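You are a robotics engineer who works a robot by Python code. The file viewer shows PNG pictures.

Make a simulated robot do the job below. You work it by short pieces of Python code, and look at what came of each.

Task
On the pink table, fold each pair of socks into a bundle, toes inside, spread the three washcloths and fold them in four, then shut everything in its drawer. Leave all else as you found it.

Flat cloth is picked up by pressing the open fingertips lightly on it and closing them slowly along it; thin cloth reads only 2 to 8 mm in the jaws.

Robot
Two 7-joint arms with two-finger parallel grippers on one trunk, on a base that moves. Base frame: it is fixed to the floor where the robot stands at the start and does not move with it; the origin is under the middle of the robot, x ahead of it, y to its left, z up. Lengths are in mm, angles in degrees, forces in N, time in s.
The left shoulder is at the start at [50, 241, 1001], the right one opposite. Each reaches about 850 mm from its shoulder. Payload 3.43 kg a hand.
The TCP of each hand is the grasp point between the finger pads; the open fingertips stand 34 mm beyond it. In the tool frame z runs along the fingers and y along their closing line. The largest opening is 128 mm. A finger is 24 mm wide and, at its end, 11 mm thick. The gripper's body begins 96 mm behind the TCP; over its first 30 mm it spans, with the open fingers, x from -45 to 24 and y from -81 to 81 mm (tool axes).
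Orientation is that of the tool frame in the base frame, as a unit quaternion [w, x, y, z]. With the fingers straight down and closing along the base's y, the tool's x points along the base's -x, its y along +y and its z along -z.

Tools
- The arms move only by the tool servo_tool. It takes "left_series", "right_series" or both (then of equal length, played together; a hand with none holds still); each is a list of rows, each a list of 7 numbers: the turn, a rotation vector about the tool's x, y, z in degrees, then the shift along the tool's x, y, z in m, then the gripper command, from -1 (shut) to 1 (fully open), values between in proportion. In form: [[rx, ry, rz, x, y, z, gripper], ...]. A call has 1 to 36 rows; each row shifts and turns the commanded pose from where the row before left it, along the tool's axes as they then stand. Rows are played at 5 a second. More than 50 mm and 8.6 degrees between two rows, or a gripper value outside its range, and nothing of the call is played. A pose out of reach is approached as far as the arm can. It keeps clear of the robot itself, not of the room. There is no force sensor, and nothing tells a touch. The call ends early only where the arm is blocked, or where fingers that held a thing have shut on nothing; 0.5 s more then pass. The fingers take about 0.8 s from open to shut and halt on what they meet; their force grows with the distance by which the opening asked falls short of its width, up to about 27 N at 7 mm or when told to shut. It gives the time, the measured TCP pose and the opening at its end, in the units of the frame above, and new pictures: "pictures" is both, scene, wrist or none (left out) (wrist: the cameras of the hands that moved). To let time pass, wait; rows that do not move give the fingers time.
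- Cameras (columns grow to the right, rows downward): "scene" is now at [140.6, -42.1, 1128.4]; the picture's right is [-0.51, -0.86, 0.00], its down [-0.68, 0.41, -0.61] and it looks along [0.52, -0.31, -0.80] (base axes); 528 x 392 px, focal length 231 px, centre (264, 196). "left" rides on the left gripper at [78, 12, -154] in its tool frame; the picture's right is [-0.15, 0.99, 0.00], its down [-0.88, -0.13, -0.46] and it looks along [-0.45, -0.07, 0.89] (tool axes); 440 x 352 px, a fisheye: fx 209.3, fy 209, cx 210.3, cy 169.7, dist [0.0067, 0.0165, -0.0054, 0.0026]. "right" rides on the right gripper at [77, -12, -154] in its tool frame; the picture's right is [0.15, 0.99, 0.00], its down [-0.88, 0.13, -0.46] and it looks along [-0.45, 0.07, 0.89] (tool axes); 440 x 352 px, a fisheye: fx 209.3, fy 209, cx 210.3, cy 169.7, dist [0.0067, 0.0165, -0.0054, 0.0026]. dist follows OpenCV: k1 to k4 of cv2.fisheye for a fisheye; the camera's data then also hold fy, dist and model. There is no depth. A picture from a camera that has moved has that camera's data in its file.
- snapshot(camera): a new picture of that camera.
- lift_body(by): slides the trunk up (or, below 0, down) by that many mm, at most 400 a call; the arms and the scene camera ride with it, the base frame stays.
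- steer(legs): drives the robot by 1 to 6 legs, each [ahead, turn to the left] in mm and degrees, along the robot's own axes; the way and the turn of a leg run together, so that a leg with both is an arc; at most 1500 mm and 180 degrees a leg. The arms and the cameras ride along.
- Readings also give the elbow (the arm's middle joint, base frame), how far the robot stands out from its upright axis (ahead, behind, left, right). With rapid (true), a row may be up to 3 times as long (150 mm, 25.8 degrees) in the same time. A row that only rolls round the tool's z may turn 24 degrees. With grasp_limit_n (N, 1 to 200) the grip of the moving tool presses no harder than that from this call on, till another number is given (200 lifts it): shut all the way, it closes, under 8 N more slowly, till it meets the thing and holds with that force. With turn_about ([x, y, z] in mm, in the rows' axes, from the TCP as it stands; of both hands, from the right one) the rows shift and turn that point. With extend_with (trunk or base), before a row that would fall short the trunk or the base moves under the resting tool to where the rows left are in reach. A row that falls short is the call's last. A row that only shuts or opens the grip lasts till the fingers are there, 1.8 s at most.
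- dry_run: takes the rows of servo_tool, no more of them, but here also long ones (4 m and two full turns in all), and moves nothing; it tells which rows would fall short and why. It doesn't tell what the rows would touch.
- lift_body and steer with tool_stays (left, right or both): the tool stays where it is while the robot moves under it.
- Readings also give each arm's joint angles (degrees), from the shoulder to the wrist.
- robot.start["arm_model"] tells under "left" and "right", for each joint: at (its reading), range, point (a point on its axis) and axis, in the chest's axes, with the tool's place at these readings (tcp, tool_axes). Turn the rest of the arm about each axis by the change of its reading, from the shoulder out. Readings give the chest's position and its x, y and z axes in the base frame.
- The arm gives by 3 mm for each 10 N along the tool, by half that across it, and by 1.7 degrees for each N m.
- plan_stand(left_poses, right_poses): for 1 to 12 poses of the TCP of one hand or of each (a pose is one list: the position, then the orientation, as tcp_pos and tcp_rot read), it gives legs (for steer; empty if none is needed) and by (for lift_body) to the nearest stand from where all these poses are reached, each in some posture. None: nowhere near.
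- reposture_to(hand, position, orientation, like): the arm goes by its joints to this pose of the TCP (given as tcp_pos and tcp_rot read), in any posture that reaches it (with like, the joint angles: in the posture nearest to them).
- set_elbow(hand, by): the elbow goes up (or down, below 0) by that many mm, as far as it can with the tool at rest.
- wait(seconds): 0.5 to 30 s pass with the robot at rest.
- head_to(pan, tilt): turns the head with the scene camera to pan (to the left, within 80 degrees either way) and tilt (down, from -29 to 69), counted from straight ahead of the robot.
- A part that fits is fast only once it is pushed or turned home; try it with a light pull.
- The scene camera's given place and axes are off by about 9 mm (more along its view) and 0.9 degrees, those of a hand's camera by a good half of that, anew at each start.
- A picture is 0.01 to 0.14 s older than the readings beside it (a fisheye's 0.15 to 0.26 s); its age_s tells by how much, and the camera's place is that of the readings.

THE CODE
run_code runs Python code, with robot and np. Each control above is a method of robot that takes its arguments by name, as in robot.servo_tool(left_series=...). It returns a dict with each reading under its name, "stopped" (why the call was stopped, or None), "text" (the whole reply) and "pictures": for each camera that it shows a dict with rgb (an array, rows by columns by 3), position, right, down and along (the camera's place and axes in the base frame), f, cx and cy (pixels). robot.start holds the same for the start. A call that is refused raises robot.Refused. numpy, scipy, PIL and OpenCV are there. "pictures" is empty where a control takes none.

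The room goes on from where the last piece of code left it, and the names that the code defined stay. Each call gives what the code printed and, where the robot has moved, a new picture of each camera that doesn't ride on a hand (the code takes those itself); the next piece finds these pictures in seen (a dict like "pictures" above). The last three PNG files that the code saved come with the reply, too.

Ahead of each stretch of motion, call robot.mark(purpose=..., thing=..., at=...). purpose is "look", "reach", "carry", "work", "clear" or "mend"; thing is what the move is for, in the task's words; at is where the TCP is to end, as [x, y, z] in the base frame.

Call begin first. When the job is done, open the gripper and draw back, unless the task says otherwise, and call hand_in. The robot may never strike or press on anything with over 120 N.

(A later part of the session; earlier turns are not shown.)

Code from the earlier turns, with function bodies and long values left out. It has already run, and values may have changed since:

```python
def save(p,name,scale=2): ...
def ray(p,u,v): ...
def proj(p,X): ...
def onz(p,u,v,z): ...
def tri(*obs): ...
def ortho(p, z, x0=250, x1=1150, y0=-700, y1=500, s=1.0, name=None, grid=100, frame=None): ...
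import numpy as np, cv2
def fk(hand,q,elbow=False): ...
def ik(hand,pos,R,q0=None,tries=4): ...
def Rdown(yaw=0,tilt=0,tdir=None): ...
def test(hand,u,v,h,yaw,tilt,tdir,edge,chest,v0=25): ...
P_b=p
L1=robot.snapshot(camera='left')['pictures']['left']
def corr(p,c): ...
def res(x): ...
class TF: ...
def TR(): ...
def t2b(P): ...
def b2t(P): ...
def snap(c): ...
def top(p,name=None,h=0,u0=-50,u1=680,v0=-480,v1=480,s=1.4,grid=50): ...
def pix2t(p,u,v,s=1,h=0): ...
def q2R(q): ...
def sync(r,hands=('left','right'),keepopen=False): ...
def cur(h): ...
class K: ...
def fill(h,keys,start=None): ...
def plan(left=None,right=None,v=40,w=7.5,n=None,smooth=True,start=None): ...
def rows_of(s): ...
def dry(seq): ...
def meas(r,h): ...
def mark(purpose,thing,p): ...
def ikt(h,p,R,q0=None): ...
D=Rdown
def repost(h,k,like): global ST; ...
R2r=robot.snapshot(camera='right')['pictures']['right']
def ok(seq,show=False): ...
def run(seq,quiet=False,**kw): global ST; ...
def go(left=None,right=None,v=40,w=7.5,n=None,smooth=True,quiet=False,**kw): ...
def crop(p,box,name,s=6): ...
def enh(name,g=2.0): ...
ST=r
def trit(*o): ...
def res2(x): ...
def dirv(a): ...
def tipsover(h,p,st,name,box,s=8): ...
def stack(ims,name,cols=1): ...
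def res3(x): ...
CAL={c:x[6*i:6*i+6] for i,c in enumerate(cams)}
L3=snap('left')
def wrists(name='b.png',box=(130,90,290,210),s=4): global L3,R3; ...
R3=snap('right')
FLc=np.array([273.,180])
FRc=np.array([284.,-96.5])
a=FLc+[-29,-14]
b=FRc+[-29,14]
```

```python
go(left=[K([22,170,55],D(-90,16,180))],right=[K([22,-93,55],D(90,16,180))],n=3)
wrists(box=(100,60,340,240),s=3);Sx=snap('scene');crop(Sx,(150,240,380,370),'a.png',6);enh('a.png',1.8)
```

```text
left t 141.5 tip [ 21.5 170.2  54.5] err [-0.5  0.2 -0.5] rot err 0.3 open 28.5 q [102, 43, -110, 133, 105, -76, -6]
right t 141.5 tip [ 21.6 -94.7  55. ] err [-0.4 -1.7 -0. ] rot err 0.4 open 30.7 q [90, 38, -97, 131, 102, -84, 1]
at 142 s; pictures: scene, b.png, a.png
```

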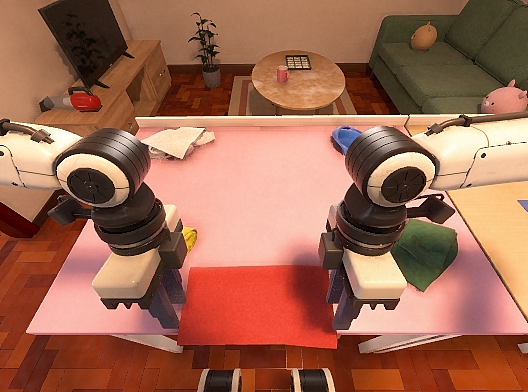

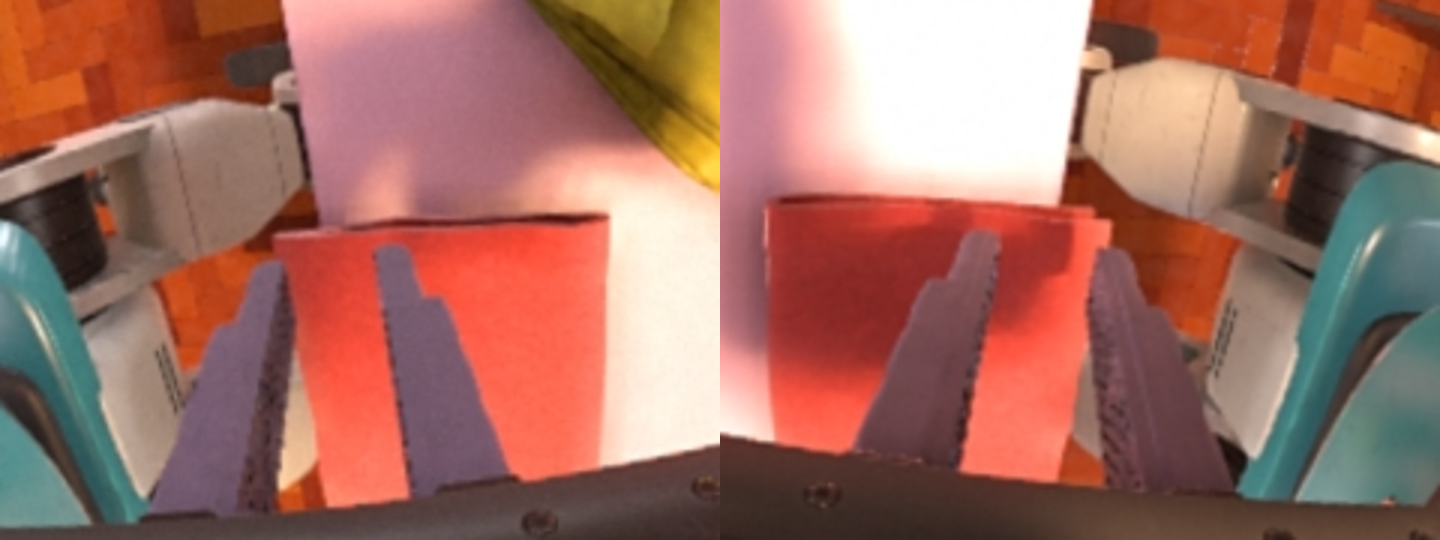

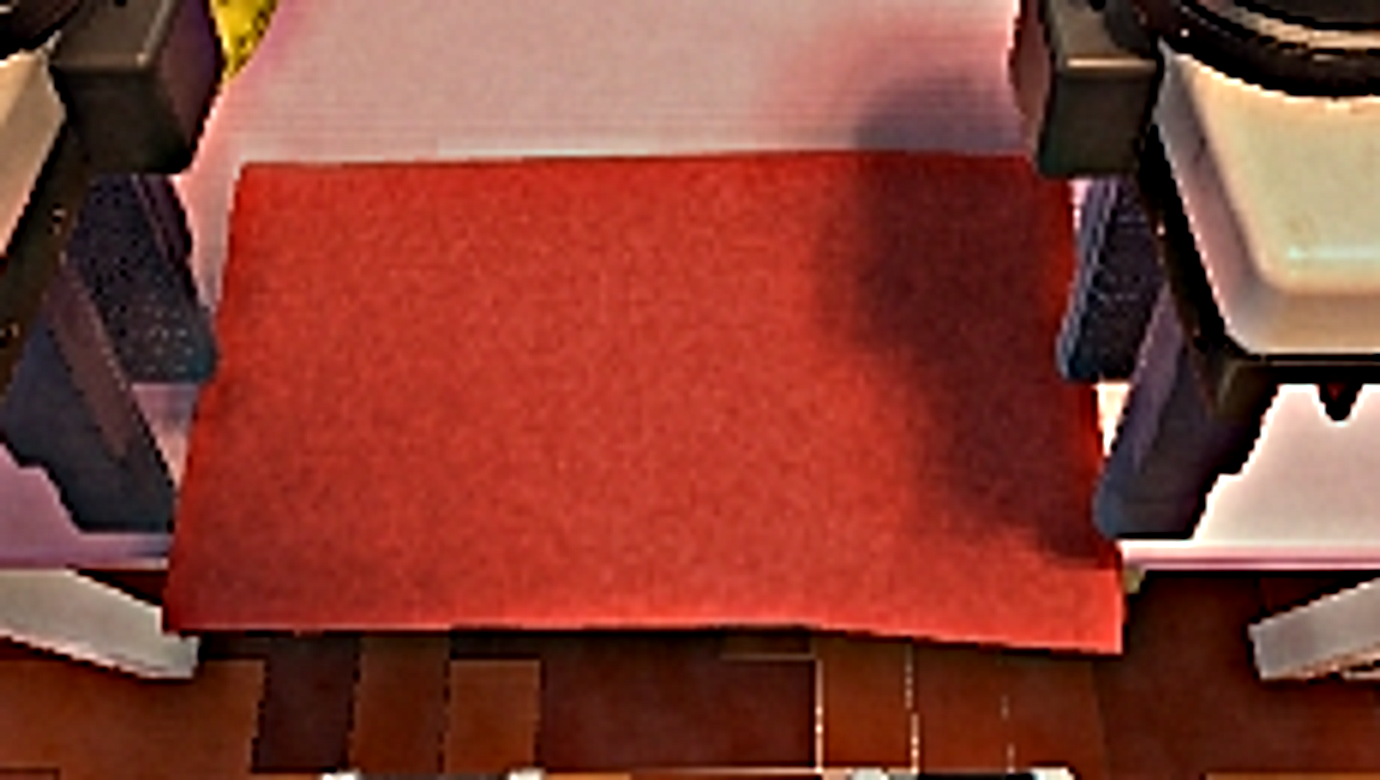

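```python
print('L cam: left end', pix2t(L3,100+608/3,60+214/3,1,6),pix2t(L3,100+275/3,60+237/3,1,9))
print('R cam: right end', pix2t(R3,100+(768-720)/3,60+197/3,1,4),pix2t(R3,100+(1093-720)/3,60+208/3,1,4),pix2t(R3,100+(1110-720)/3,60+221/3,1,9))
print('scene',[pix2t(Sx,150+u/6,240+v/6,1,9) for u,v in [(241,166),(164,630),(1121,654),(1057,158)]])
print('table edge', pix2t(L3,100+272/3,60+0/3,1,0),pix2t(L3,100+318/3,60+222/3,1,0),pix2t(R3,100+(1090-720)/3,60,1,0),pix2t(R3,100+(1061-720)/3,60+200/3,1,0),pix2t(Sx,150+1250/6,240+560/6,1,0))
print(ST['chest position'],ST['robot x, y, heading'],ST['trunk travel left (down, up)'])
```

```text
L cam: left end [116.4 176.3   6. ] [-16.2 172.9   9. ]
R cam: right end [ 118.4 -101.4    4. ] [ -11.4 -102.7    4. ] [-17.8 -99.2   9. ]
scene [array([114.4, 176.5,   9. ]), array([-19. , 171.5,   9. ]), array([-24.5, -95.9,   9. ]), array([ 116.7, -101.2,    9. ])]
table edge [ -3.  267.7   0. ] [  0.3 175.3   0. ] [   3.4 -186.3    0. ] [   1.6 -104.     0. ] [  -0.7 -140.3    0. ]
[201.8, -24.5, 1145.2] [205.6, -24.0, -13.9] [-317.0, 84.0]
at 142 s; pictures: none, as the robot has not moved
```

```python
sync(ST,keepopen=True)
mark('reach','right end of the red washcloth',[50,-68,7])
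go(left=[K([130,290,110],D(-45,5,180)),K([200,350,130],D(-20,5,0),41)],right=[K([50,-68,25],D(0),40),K([50,-68,6.8])],n=[1,2],w=8.5)
go(right=[K([50,-55,6.8],o=0),K([50,-55,7.2],o=0)],n=[7,2],smooth=False)
mark('work','fold the red washcloth in four',[50,122,22])
go(right=[K([50,-40,42]),K([50,0,82])],v=24)
wrists(box=(100,60,340,240),s=3);Sx=snap('scene');crop(Sx,(150,200,400,370),'a.png',5);enh('a.png',1.5)
```

```text
left t 145.8 tip [200.1 350.7 130.7] err [0.1 0.7 0.7] rot err 0.3 open 41.5 q [116, 69, -112, 115, 96, -85, 25]
right t 145.8 tip [ 50.5 -67.6   8. ] err [0.5 0.4 1.2] rot err 0.5 open 39.7 q [87, 30, -105, 134, 78, -80, 106]
right t 147.7 tip [ 50.9 -55.6   8.2] err [ 0.9 -0.6  1. ] rot err 0.4 open 7.8 q [87, 27, -104, 132, 78, -81, 107]
right t 149.3 tip [50.5  1.  81.5] err [ 0.5  1.  -0.5] rot err 0.5 open 7.1 q [94, 16, -94, 126, 92, -86, 110]
at 149 s; pictures: scene, b.png, a.png
```

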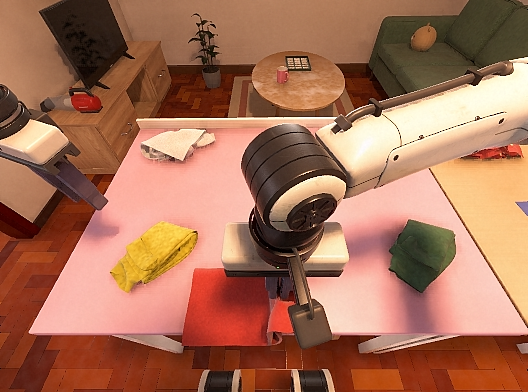

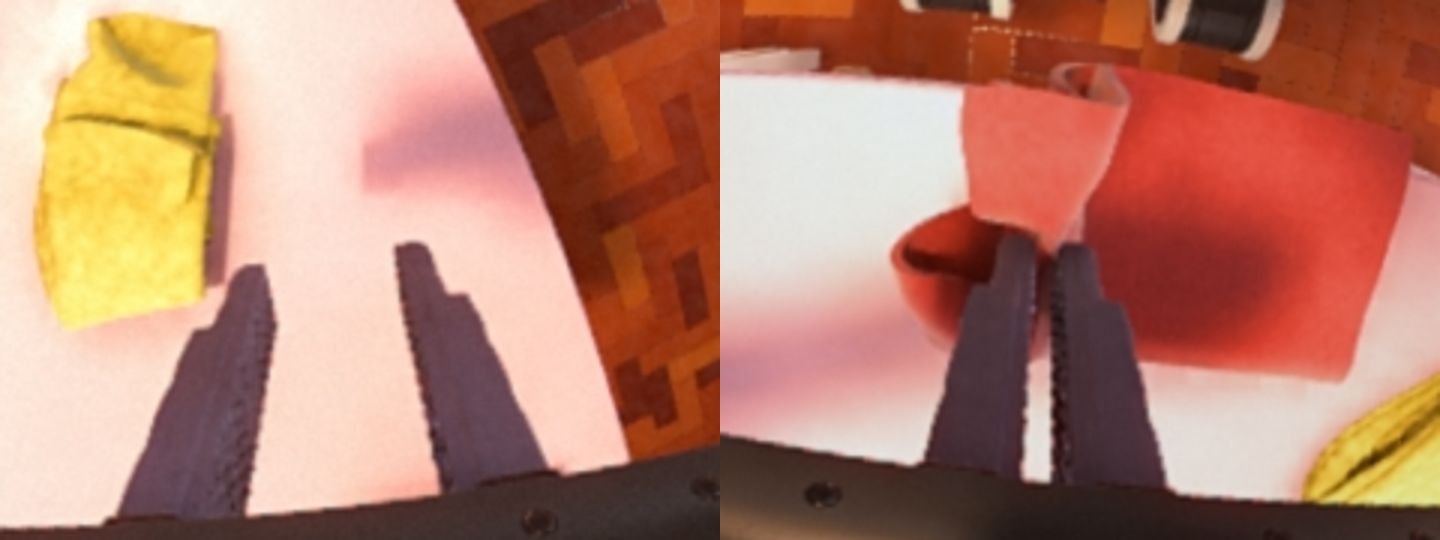

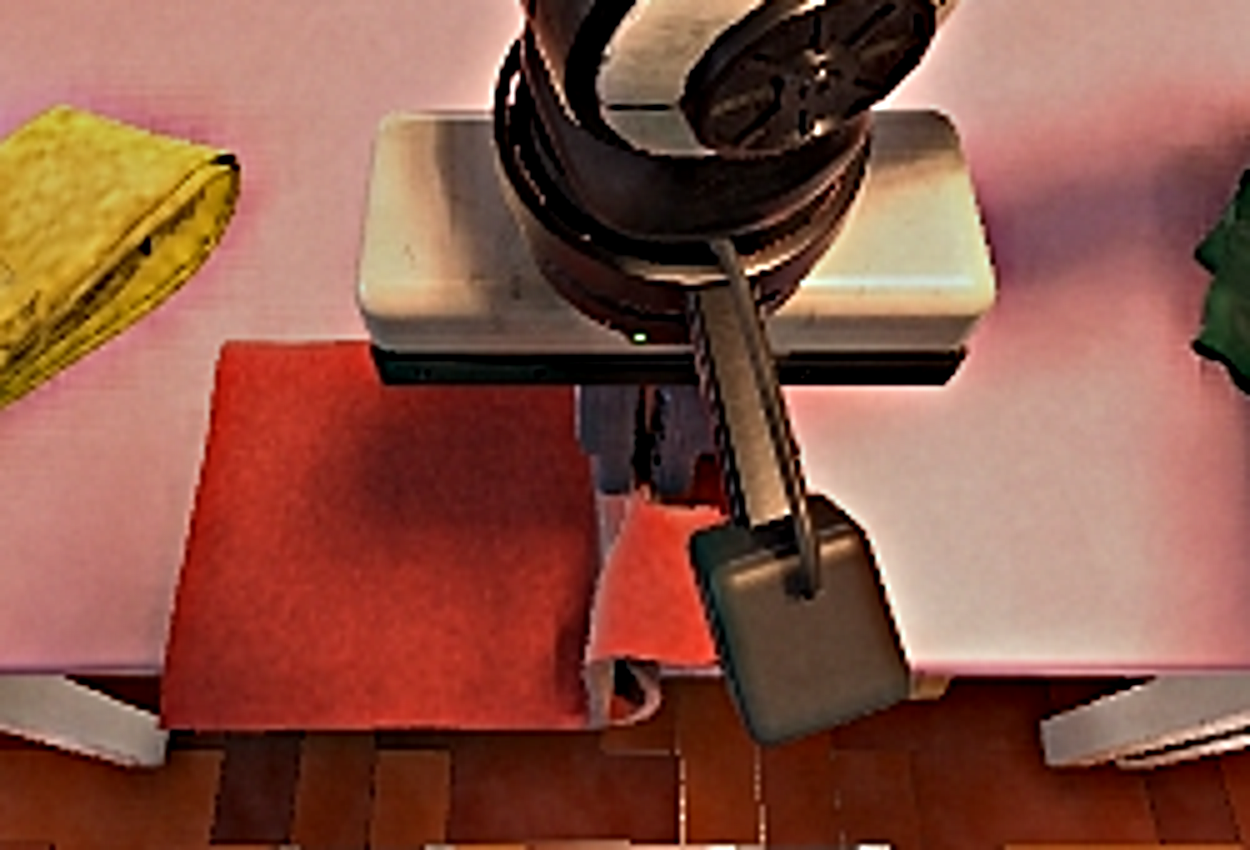

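```python
for t in (10,20,30,35): print(t,ikt('right',[50,122,20],D(0,t,-90)),ikt('right',[50,157,20],D(0,t,-90)))
```

```text
10 (0.0, [88, -15, -101, 93, 91, -89, 109]) (1.5, [73, -20, -90, 85, 76, -104, 105])
20 (9.3, [72, -20, -91, 84, 77, -112, 105]) (37.0, [72, -20, -90, 83, 76, -109, 103])
30 (44.7, [75, -20, -95, 82, 83, -112, 104]) (72.1, [73, -20, -92, 81, 79, -112, 103])
35 (62.8, [77, -20, -97, 81, 86, -112, 104]) (89.8, [74, -20, -95, 80, 82, -112, 103])
at 149 s; pictures: none, as the robot has not moved
```

```python
go(right=[K([50,55,80],D(0,5,-90)),K([49,102,48],D(0,10,-90)),K([49,121,20],D(0,12,-90))],v=24)
wrists(box=(100,50,340,230),s=3);Sx=snap('scene');crop(Sx,(120,220,330,370),'a.png',5);enh('a.png',1.5)
```

```text
right t 151.3 tip [ 49.9 121.   19.3] err [ 0.9 -0.  -0.7] rot err 0.8 open 7.1 q [89, -17, -102, 90, 93, -91, 108]
at 151 s; pictures: scene, b.png, a.png
```

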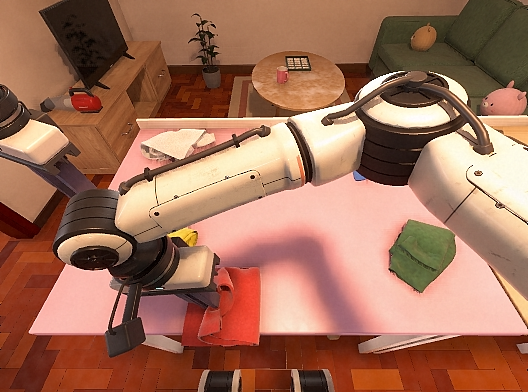

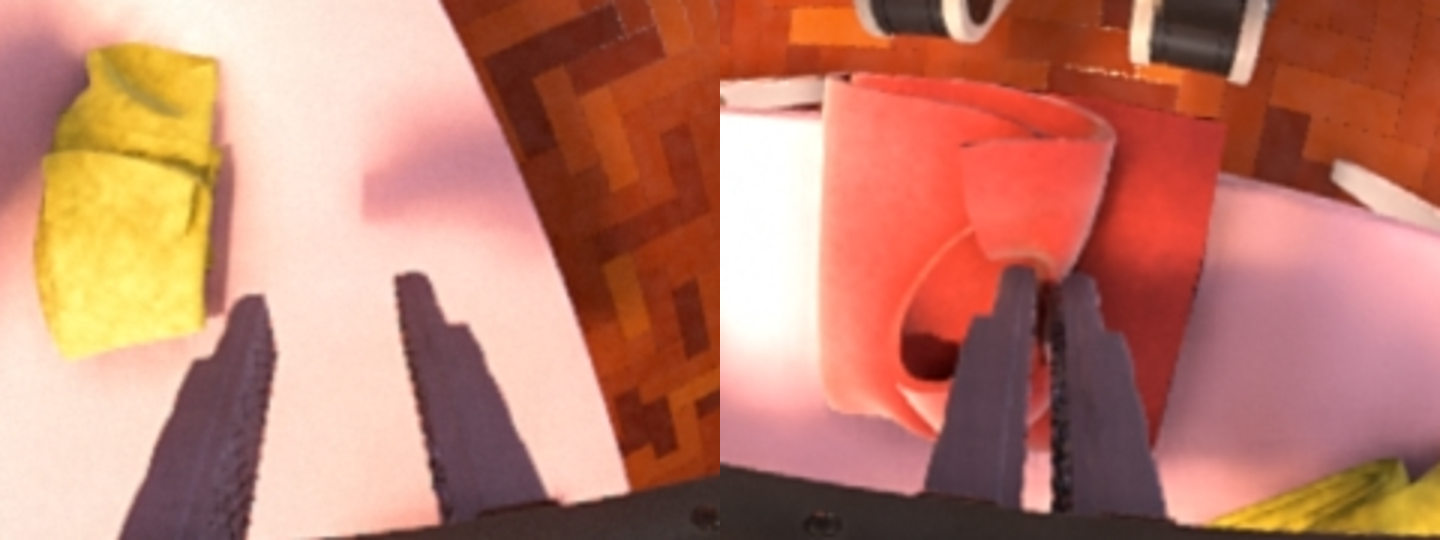

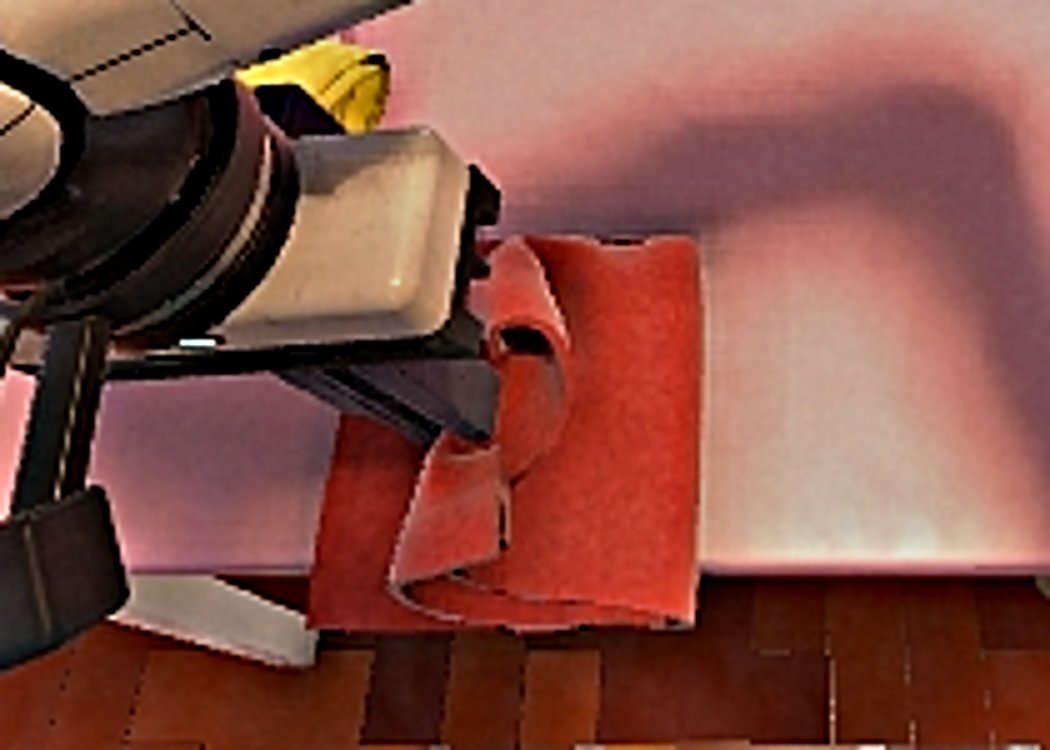

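```python
A=top(Sx,None,h=20,u0=-40,u1=140,v0=0,v1=200,s=4,grid=20);B=top(R3,None,h=20,u0=-40,u1=140,v0=0,v1=200,s=4,grid=20)
stack([A,B],'a.png',2);enh('a.png',1.6)
crop(R3,(125,65,275,210),'b.png',7);enh('b.png',1.6)
```

```text
at 151 s; pictures: a.png, b.png
```

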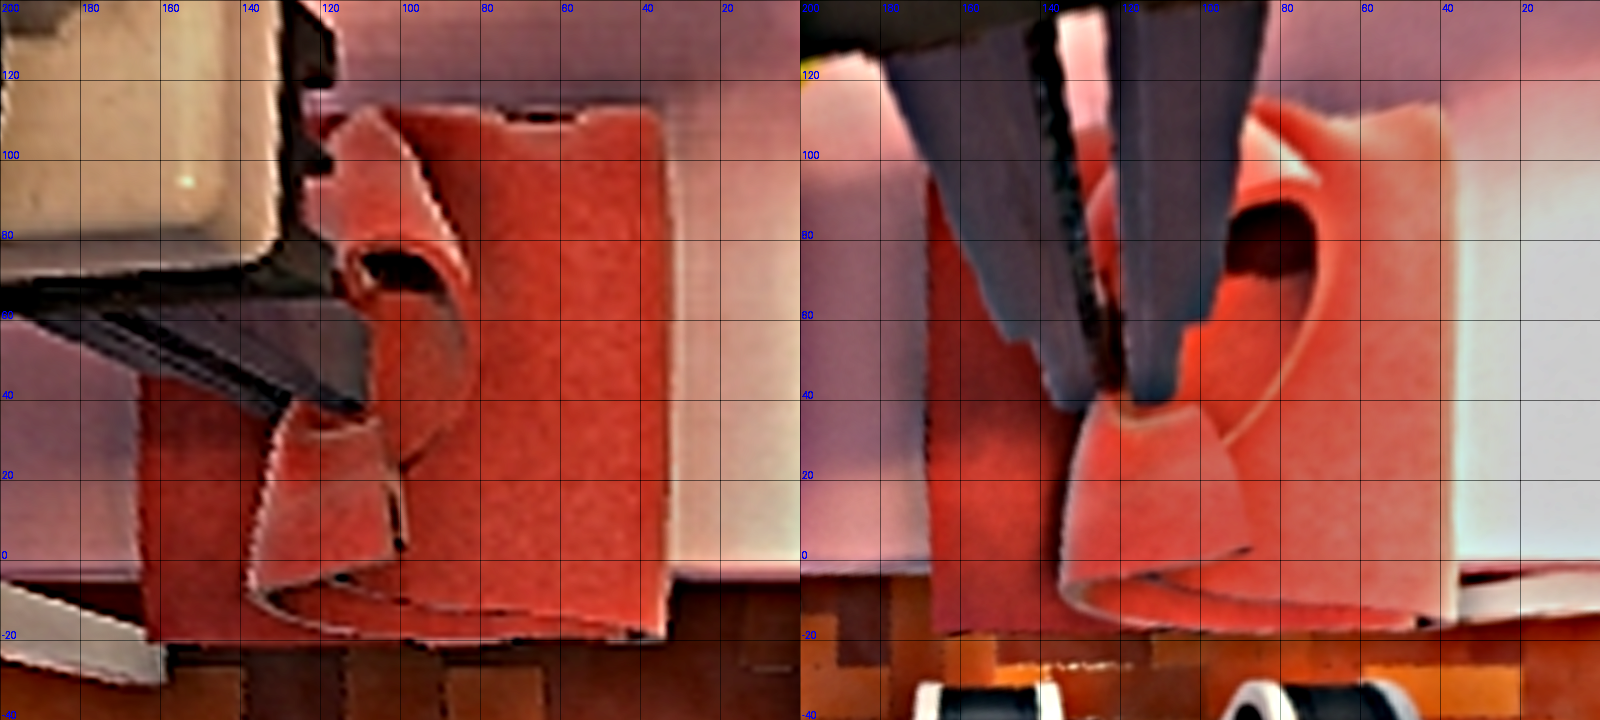

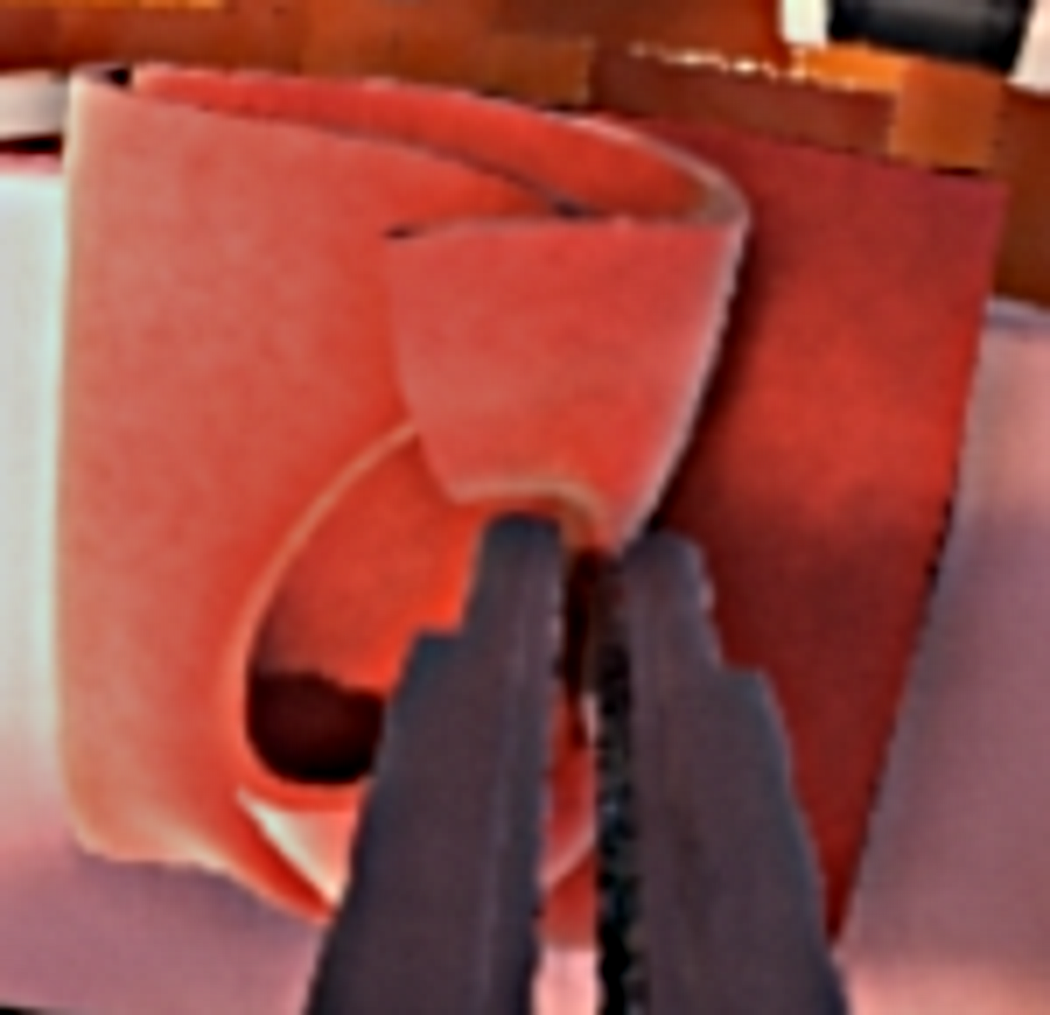

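```python
mark('clear','red washcloth',[60,120,75])
go(right=[K([49,132,24],D(0,11,-90),o=34),K([49,136,45],D(0,9,-90),o=40),K([62,110,80],D(0,0),o=40)],n=[3,2,2],smooth=False)
R3=snap('right');crop(R3,(110,60,330,220),'b.png',5);enh('b.png',1.5);Sx=snap('scene');crop(Sx,(120,220,330,370),'a.png',5);enh('a.png',1.5)
```

```text
right t 153.4 tip [ 63.1 110.9  78.3] err [ 1.1  0.9 -1.7] rot err 0.3 open 40.0 q [90, -3, -90, 105, 90, -90, 109]
at 154 s; pictures: scene, b.png, a.png
```

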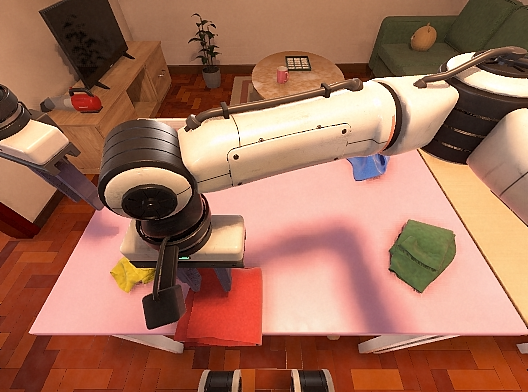

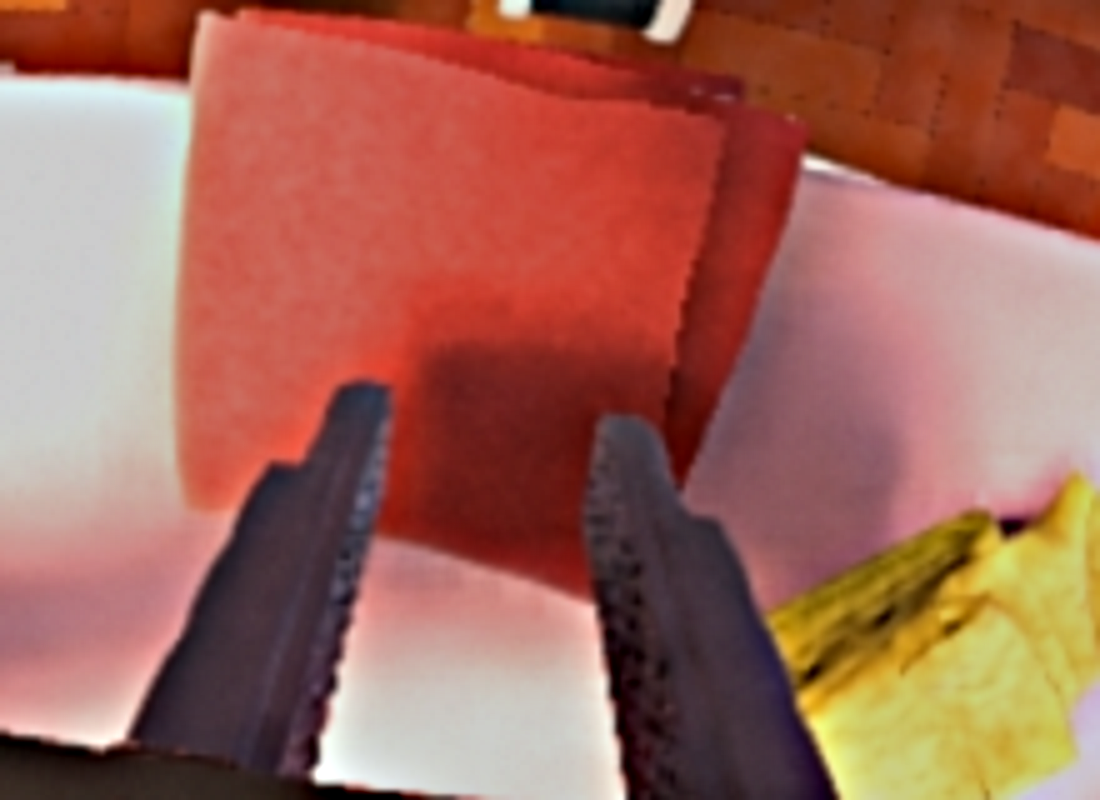

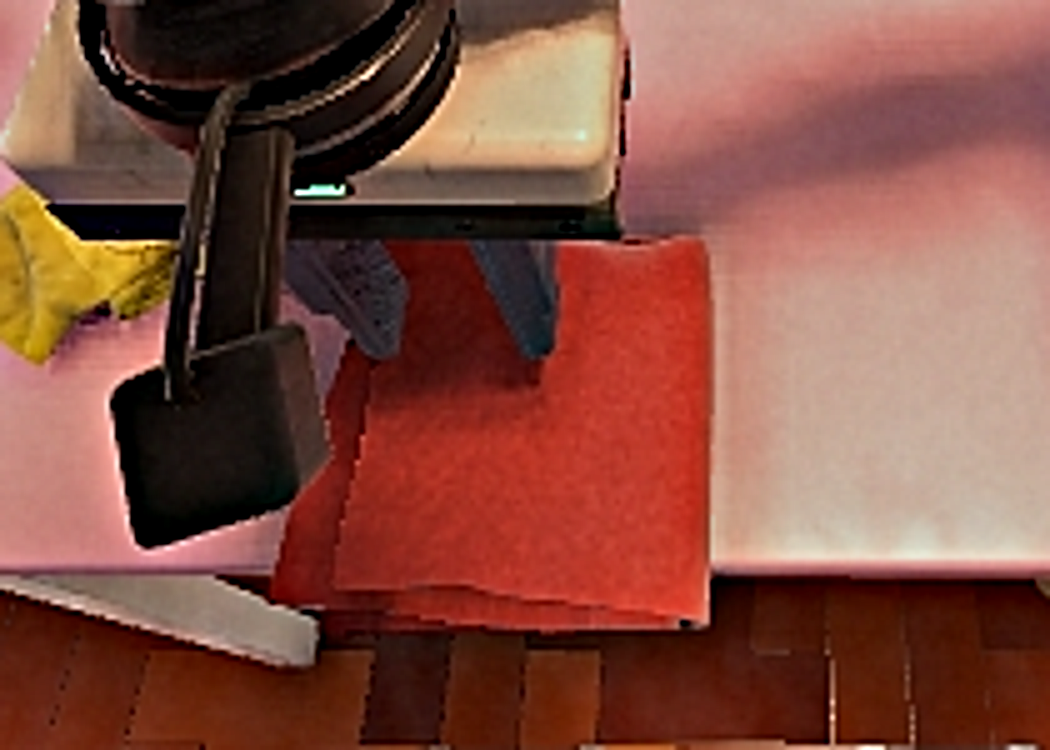

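```python
sync(ST,['right'],keepopen=True)
mark('work','slide the red washcloth aside',[62,128,16])
go(right=[K([50,95,30],D(0)),K([50,95,15.5]),K([62,128,15.5])],n=[2,2,4],smooth=False)
mark('reach','corner of the blue washcloth',[380,-250,5])
go(right=[K([70,120,60]),K([230,-80,110]),K([335,-235,100],D(0,15),38)],v=[22,45,40])
Sx=snap('scene');R3=snap('right');crop(R3,(60,110,330,260),'b.png',5);top(Sx,'a.png',h=10,u0=-40,u1=300,v0=-300,v1=300,s=2)
```

```text
right t 155.6 tip [ 61.3 126.7  16.4] err [-0.7 -1.3  0.9] rot err 0.5 open 40.0 q [84, -7, -98, 100, 83, -84, 109]
right t 159.1 tip [ 334.9 -235.   101.3] err [-0.1 -0.   1.3] rot err 0.4 open 40.0 q [90, 50, -88, 98, 78, -82, 48]
at 159 s; pictures: scene, b.png, a.png
```

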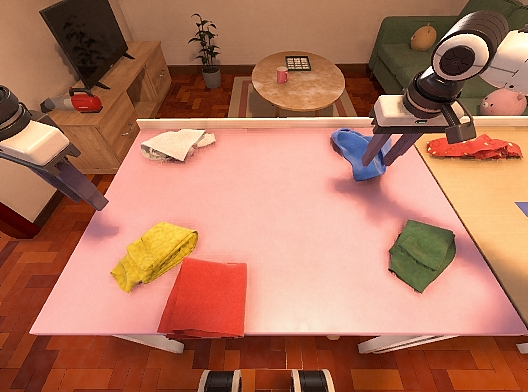

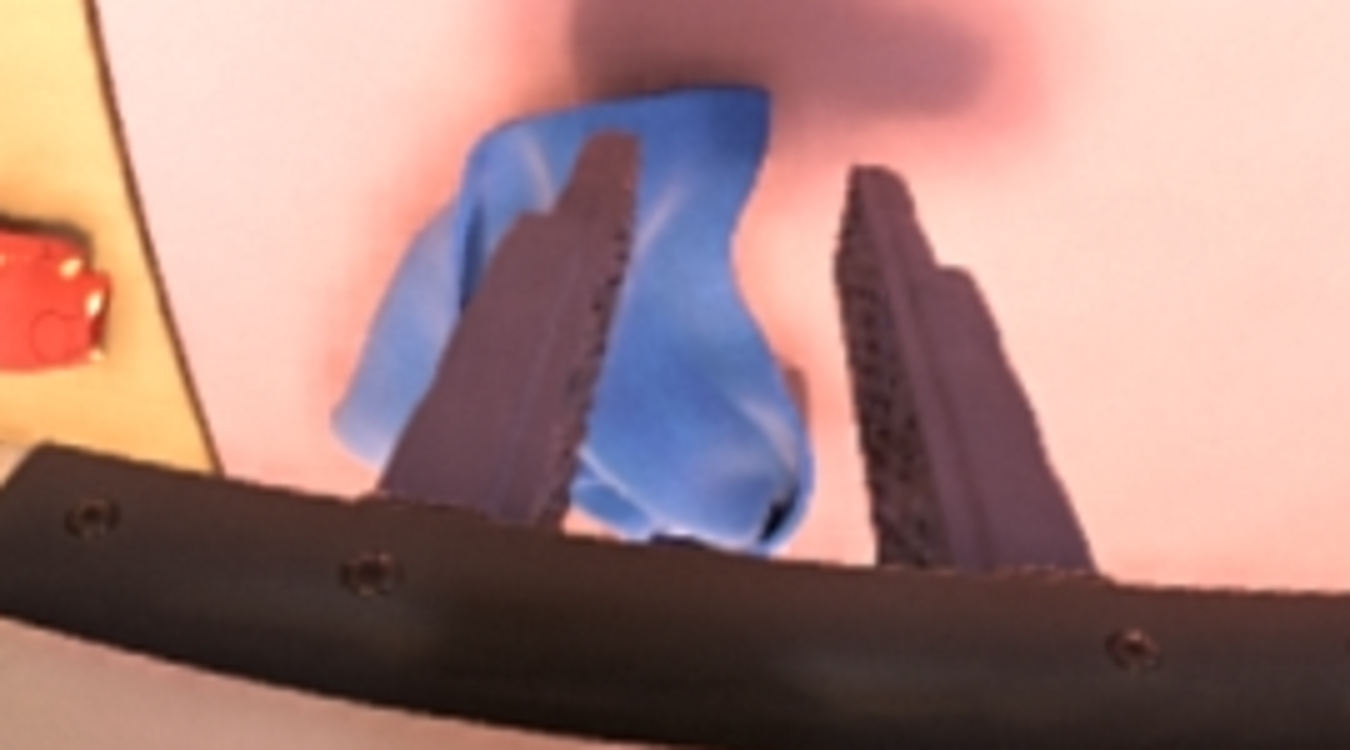

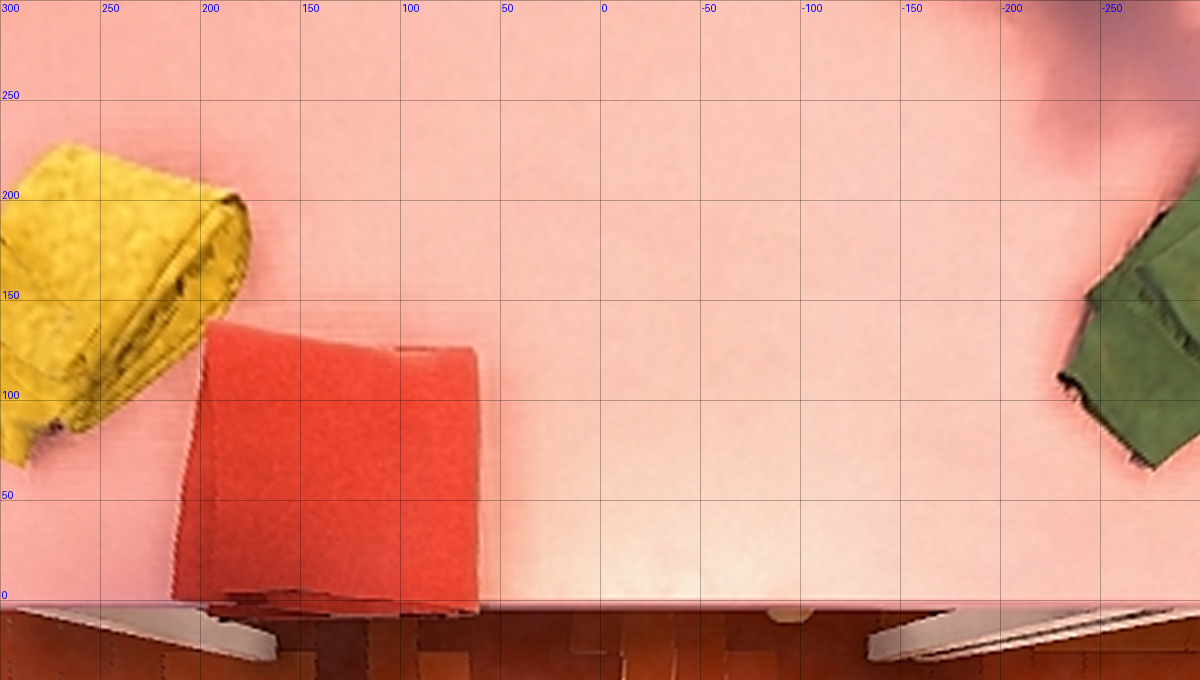

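```python
Pb=corr(P_b,CAL['scene']); R2c=corr(R2r,CAL['right']); L1c=corr(L1,CAL['left'])
print(trit((R3,60+770/5,110+90/5),(R2c,396/2,174/2),(Pb,1066/3,541/3),(L1c,189/2,339/2)))
A=top(R2c,None,h=8,u0=330,u1=620,v0=-400,v1=-160,s=2.6,grid=20);B=top(Pb,None,h=8,u0=330,u1=620,v0=-400,v1=-160,s=2.6,grid=20)
stack([A,B],'a.png',2)
```

```text
(array([ 365., -226.,    0.]), [1.6, 1.1, 0.9, 0.5])
at 159 s; pictures: a.png
```

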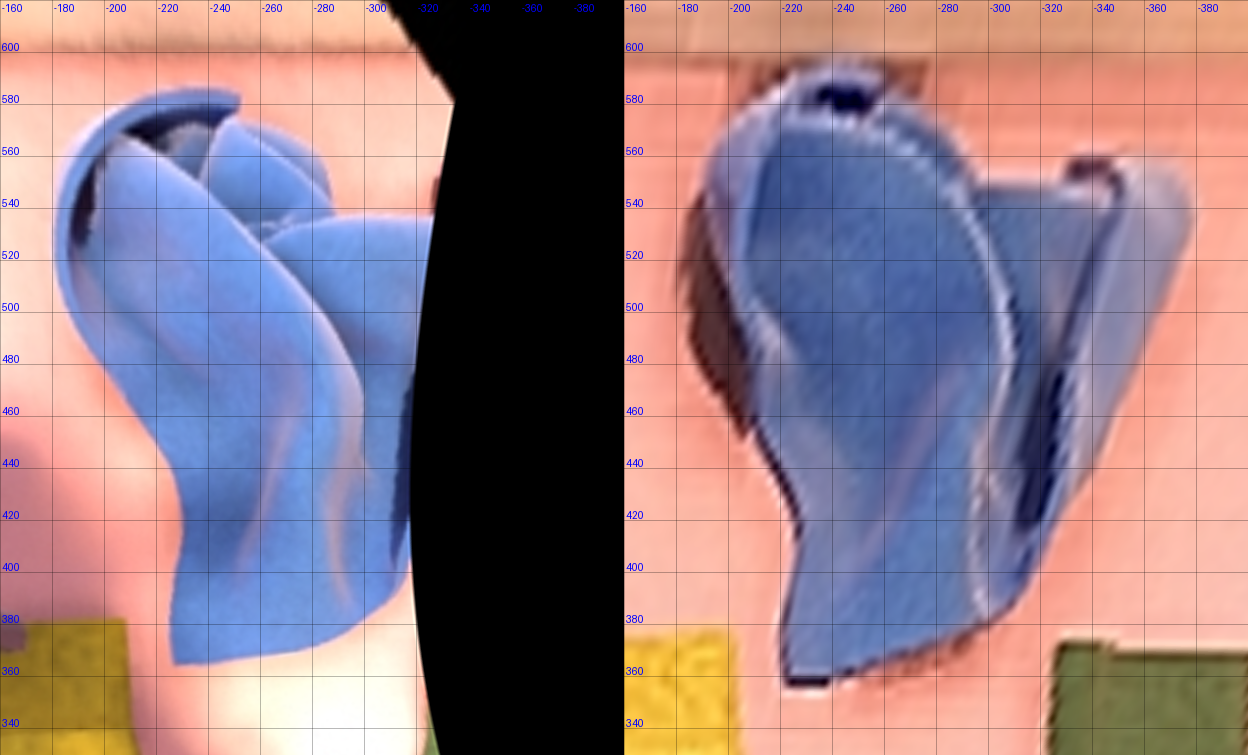

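```python
A0=np.array([363.5,-225]); e1=dirv(-85); e2=dirv(-3); c=A0+30*e1+15*e2
go(right=[K([*c,22],D(5),36),K([*c,2.5])],n=[3,2])
go(right=[K([*(c+8*e1),2.5],o=0),K([*(c+8*e1),2.9],o=0)],n=[7,2],smooth=False)
R3=snap('right');crop(R3,(130,90,290,210),'b.png',4)
```

```text
right t 160.6 tip [ 380.9 -256.3    5.7] err [-0.2 -0.7  3.2] rot err 0.2 open 36.9 q [83, 32, -92, 58, 88, -82, 21]
right t 162.6 tip [ 383.1 -263.4    8.2] err [1.3 0.2 5.3] rot err 0.4 open 3.7 q [83, 33, -91, 57, 88, -82, 20]
at 163 s; pictures: scene, b.png
```

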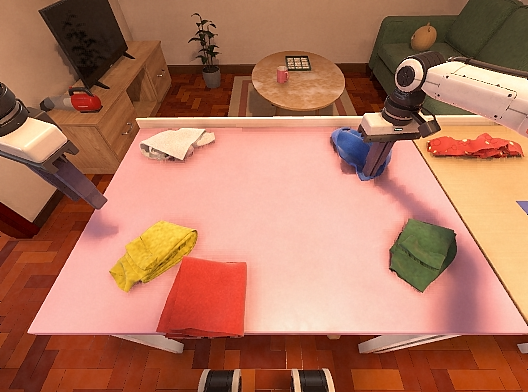

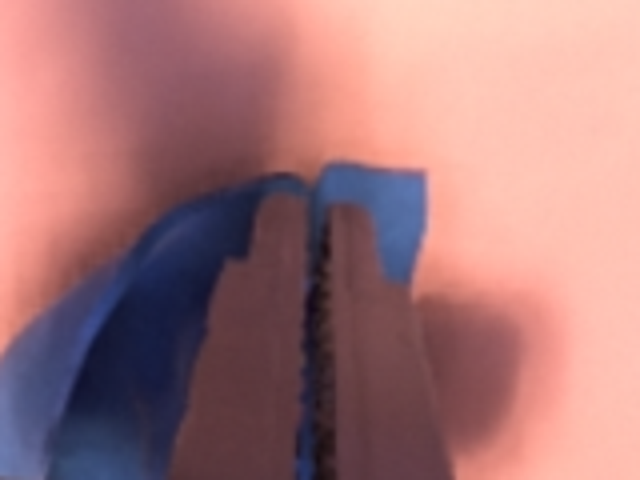

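```python
mark('work','spread the blue washcloth',[380,-80,340])
go(right=[K([380,-255,70],D(5,5)),K([385,-170,230],D(8,20)),K([380,-70,345],D(10,35))],v=[25,40,35])
r=robot.wait(seconds=0.6);ST=r
Sx=snap('scene');R3=snap('right');save(R3,'b.png',2);save(Sx,'a.png',2)
```

```text
right t 165.7 tip [379.3 -69.  346.4] err [-0.7  1.   1.4] rot err 0.1 open 3.4 q [112, 28, -80, 89, 81, -89, 51]
at 167 s; pictures: scene, b.png, a.png
```

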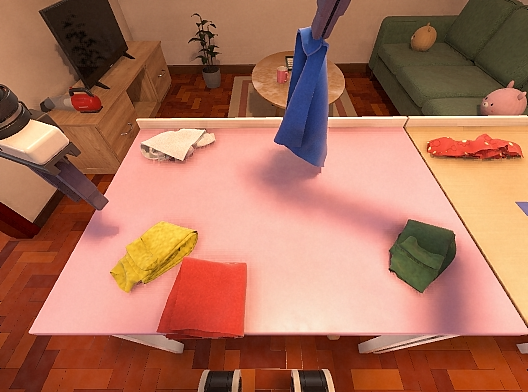

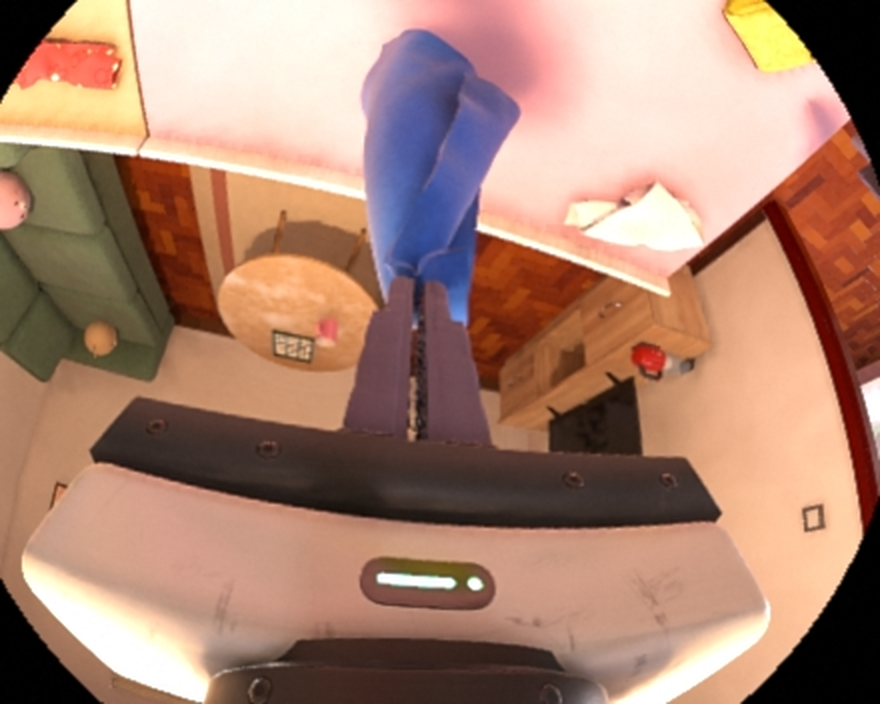

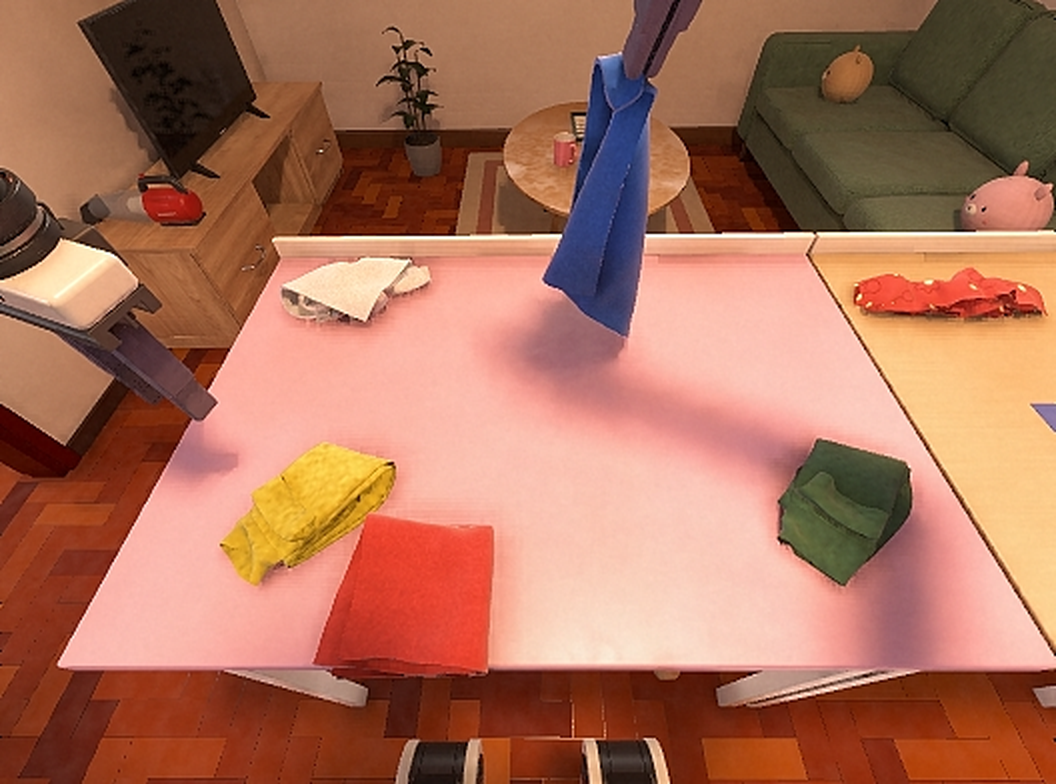

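```python
L3=snap('left');save(L3,'c.png',2)
A=crop(Sx,(250,10,350,185),'a.png',6);B=crop(R3,(170,5,280,180),'b.png',6);stack([A,B],'a.png',2);enh('a.png',2.0)
```

```text
at 170 s; pictures: c.png, b.png, a.png
```

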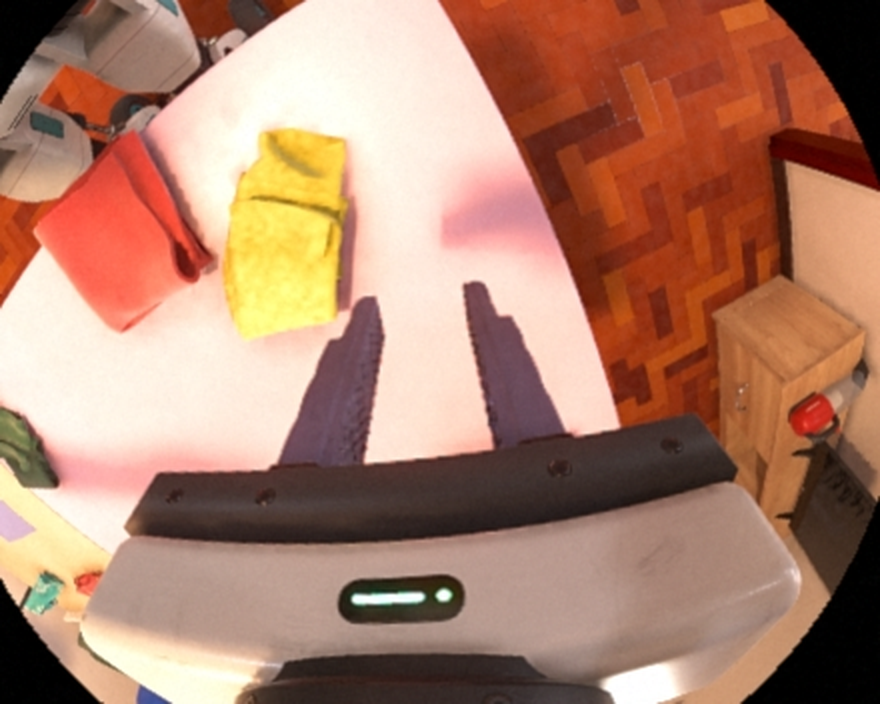

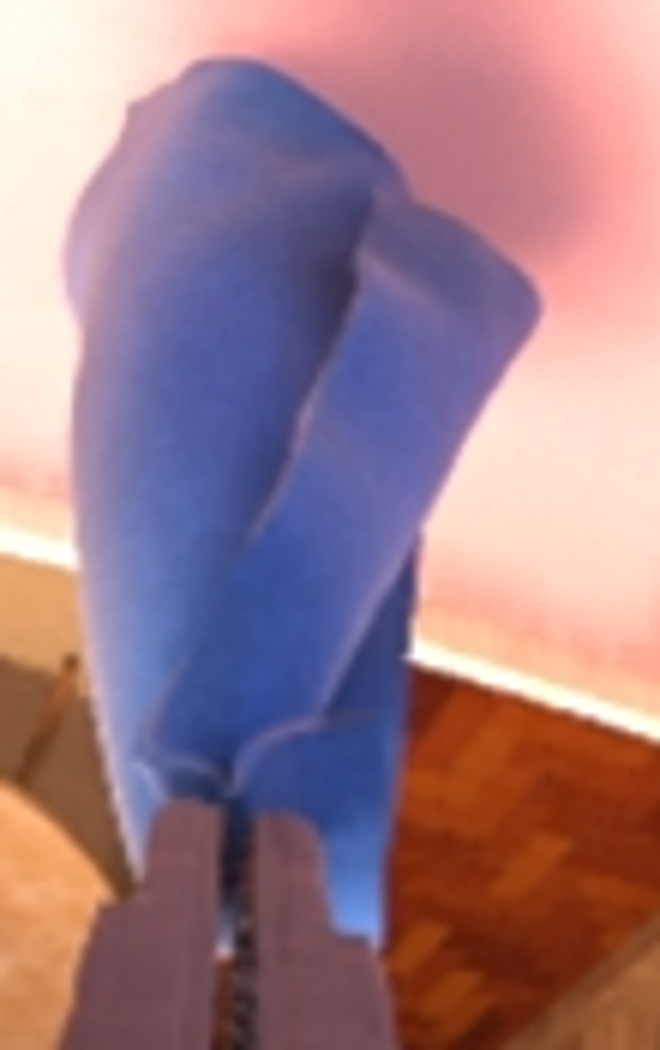

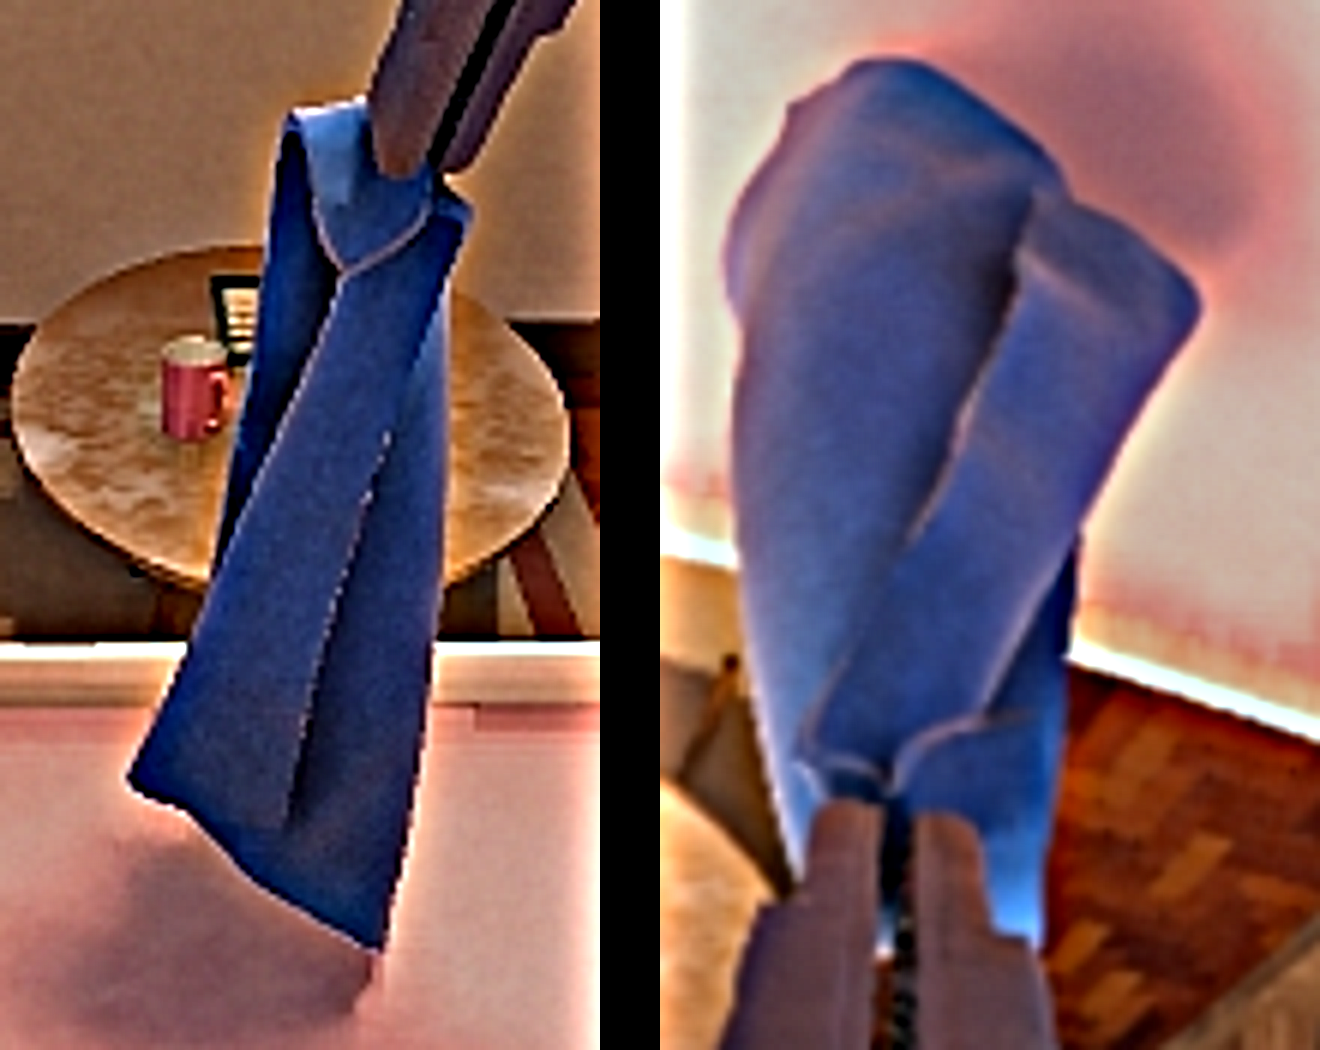

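```python
sync(ST,keepopen=True)
mark('reach','second corner of the blue washcloth',[310,-10,170])
seq=plan(left=[K([290,130,200],D(-90,68),44)],right=[K([300,-70,400],D(20,35,10))],w=8)
print(ok(seq,True)); print(ikt('left',[290,130,200],D(-90,68)),ikt('left',[310,-20,165],D(-90,68)))
```

```text
dry 12 rows: every row is in reach
True
(0.0, [71, 55, -72, 85, 144, -65, -77]) (0.0, [67, 34, -70, 82, 129, -52, -67])
at 170 s; pictures: scene
```

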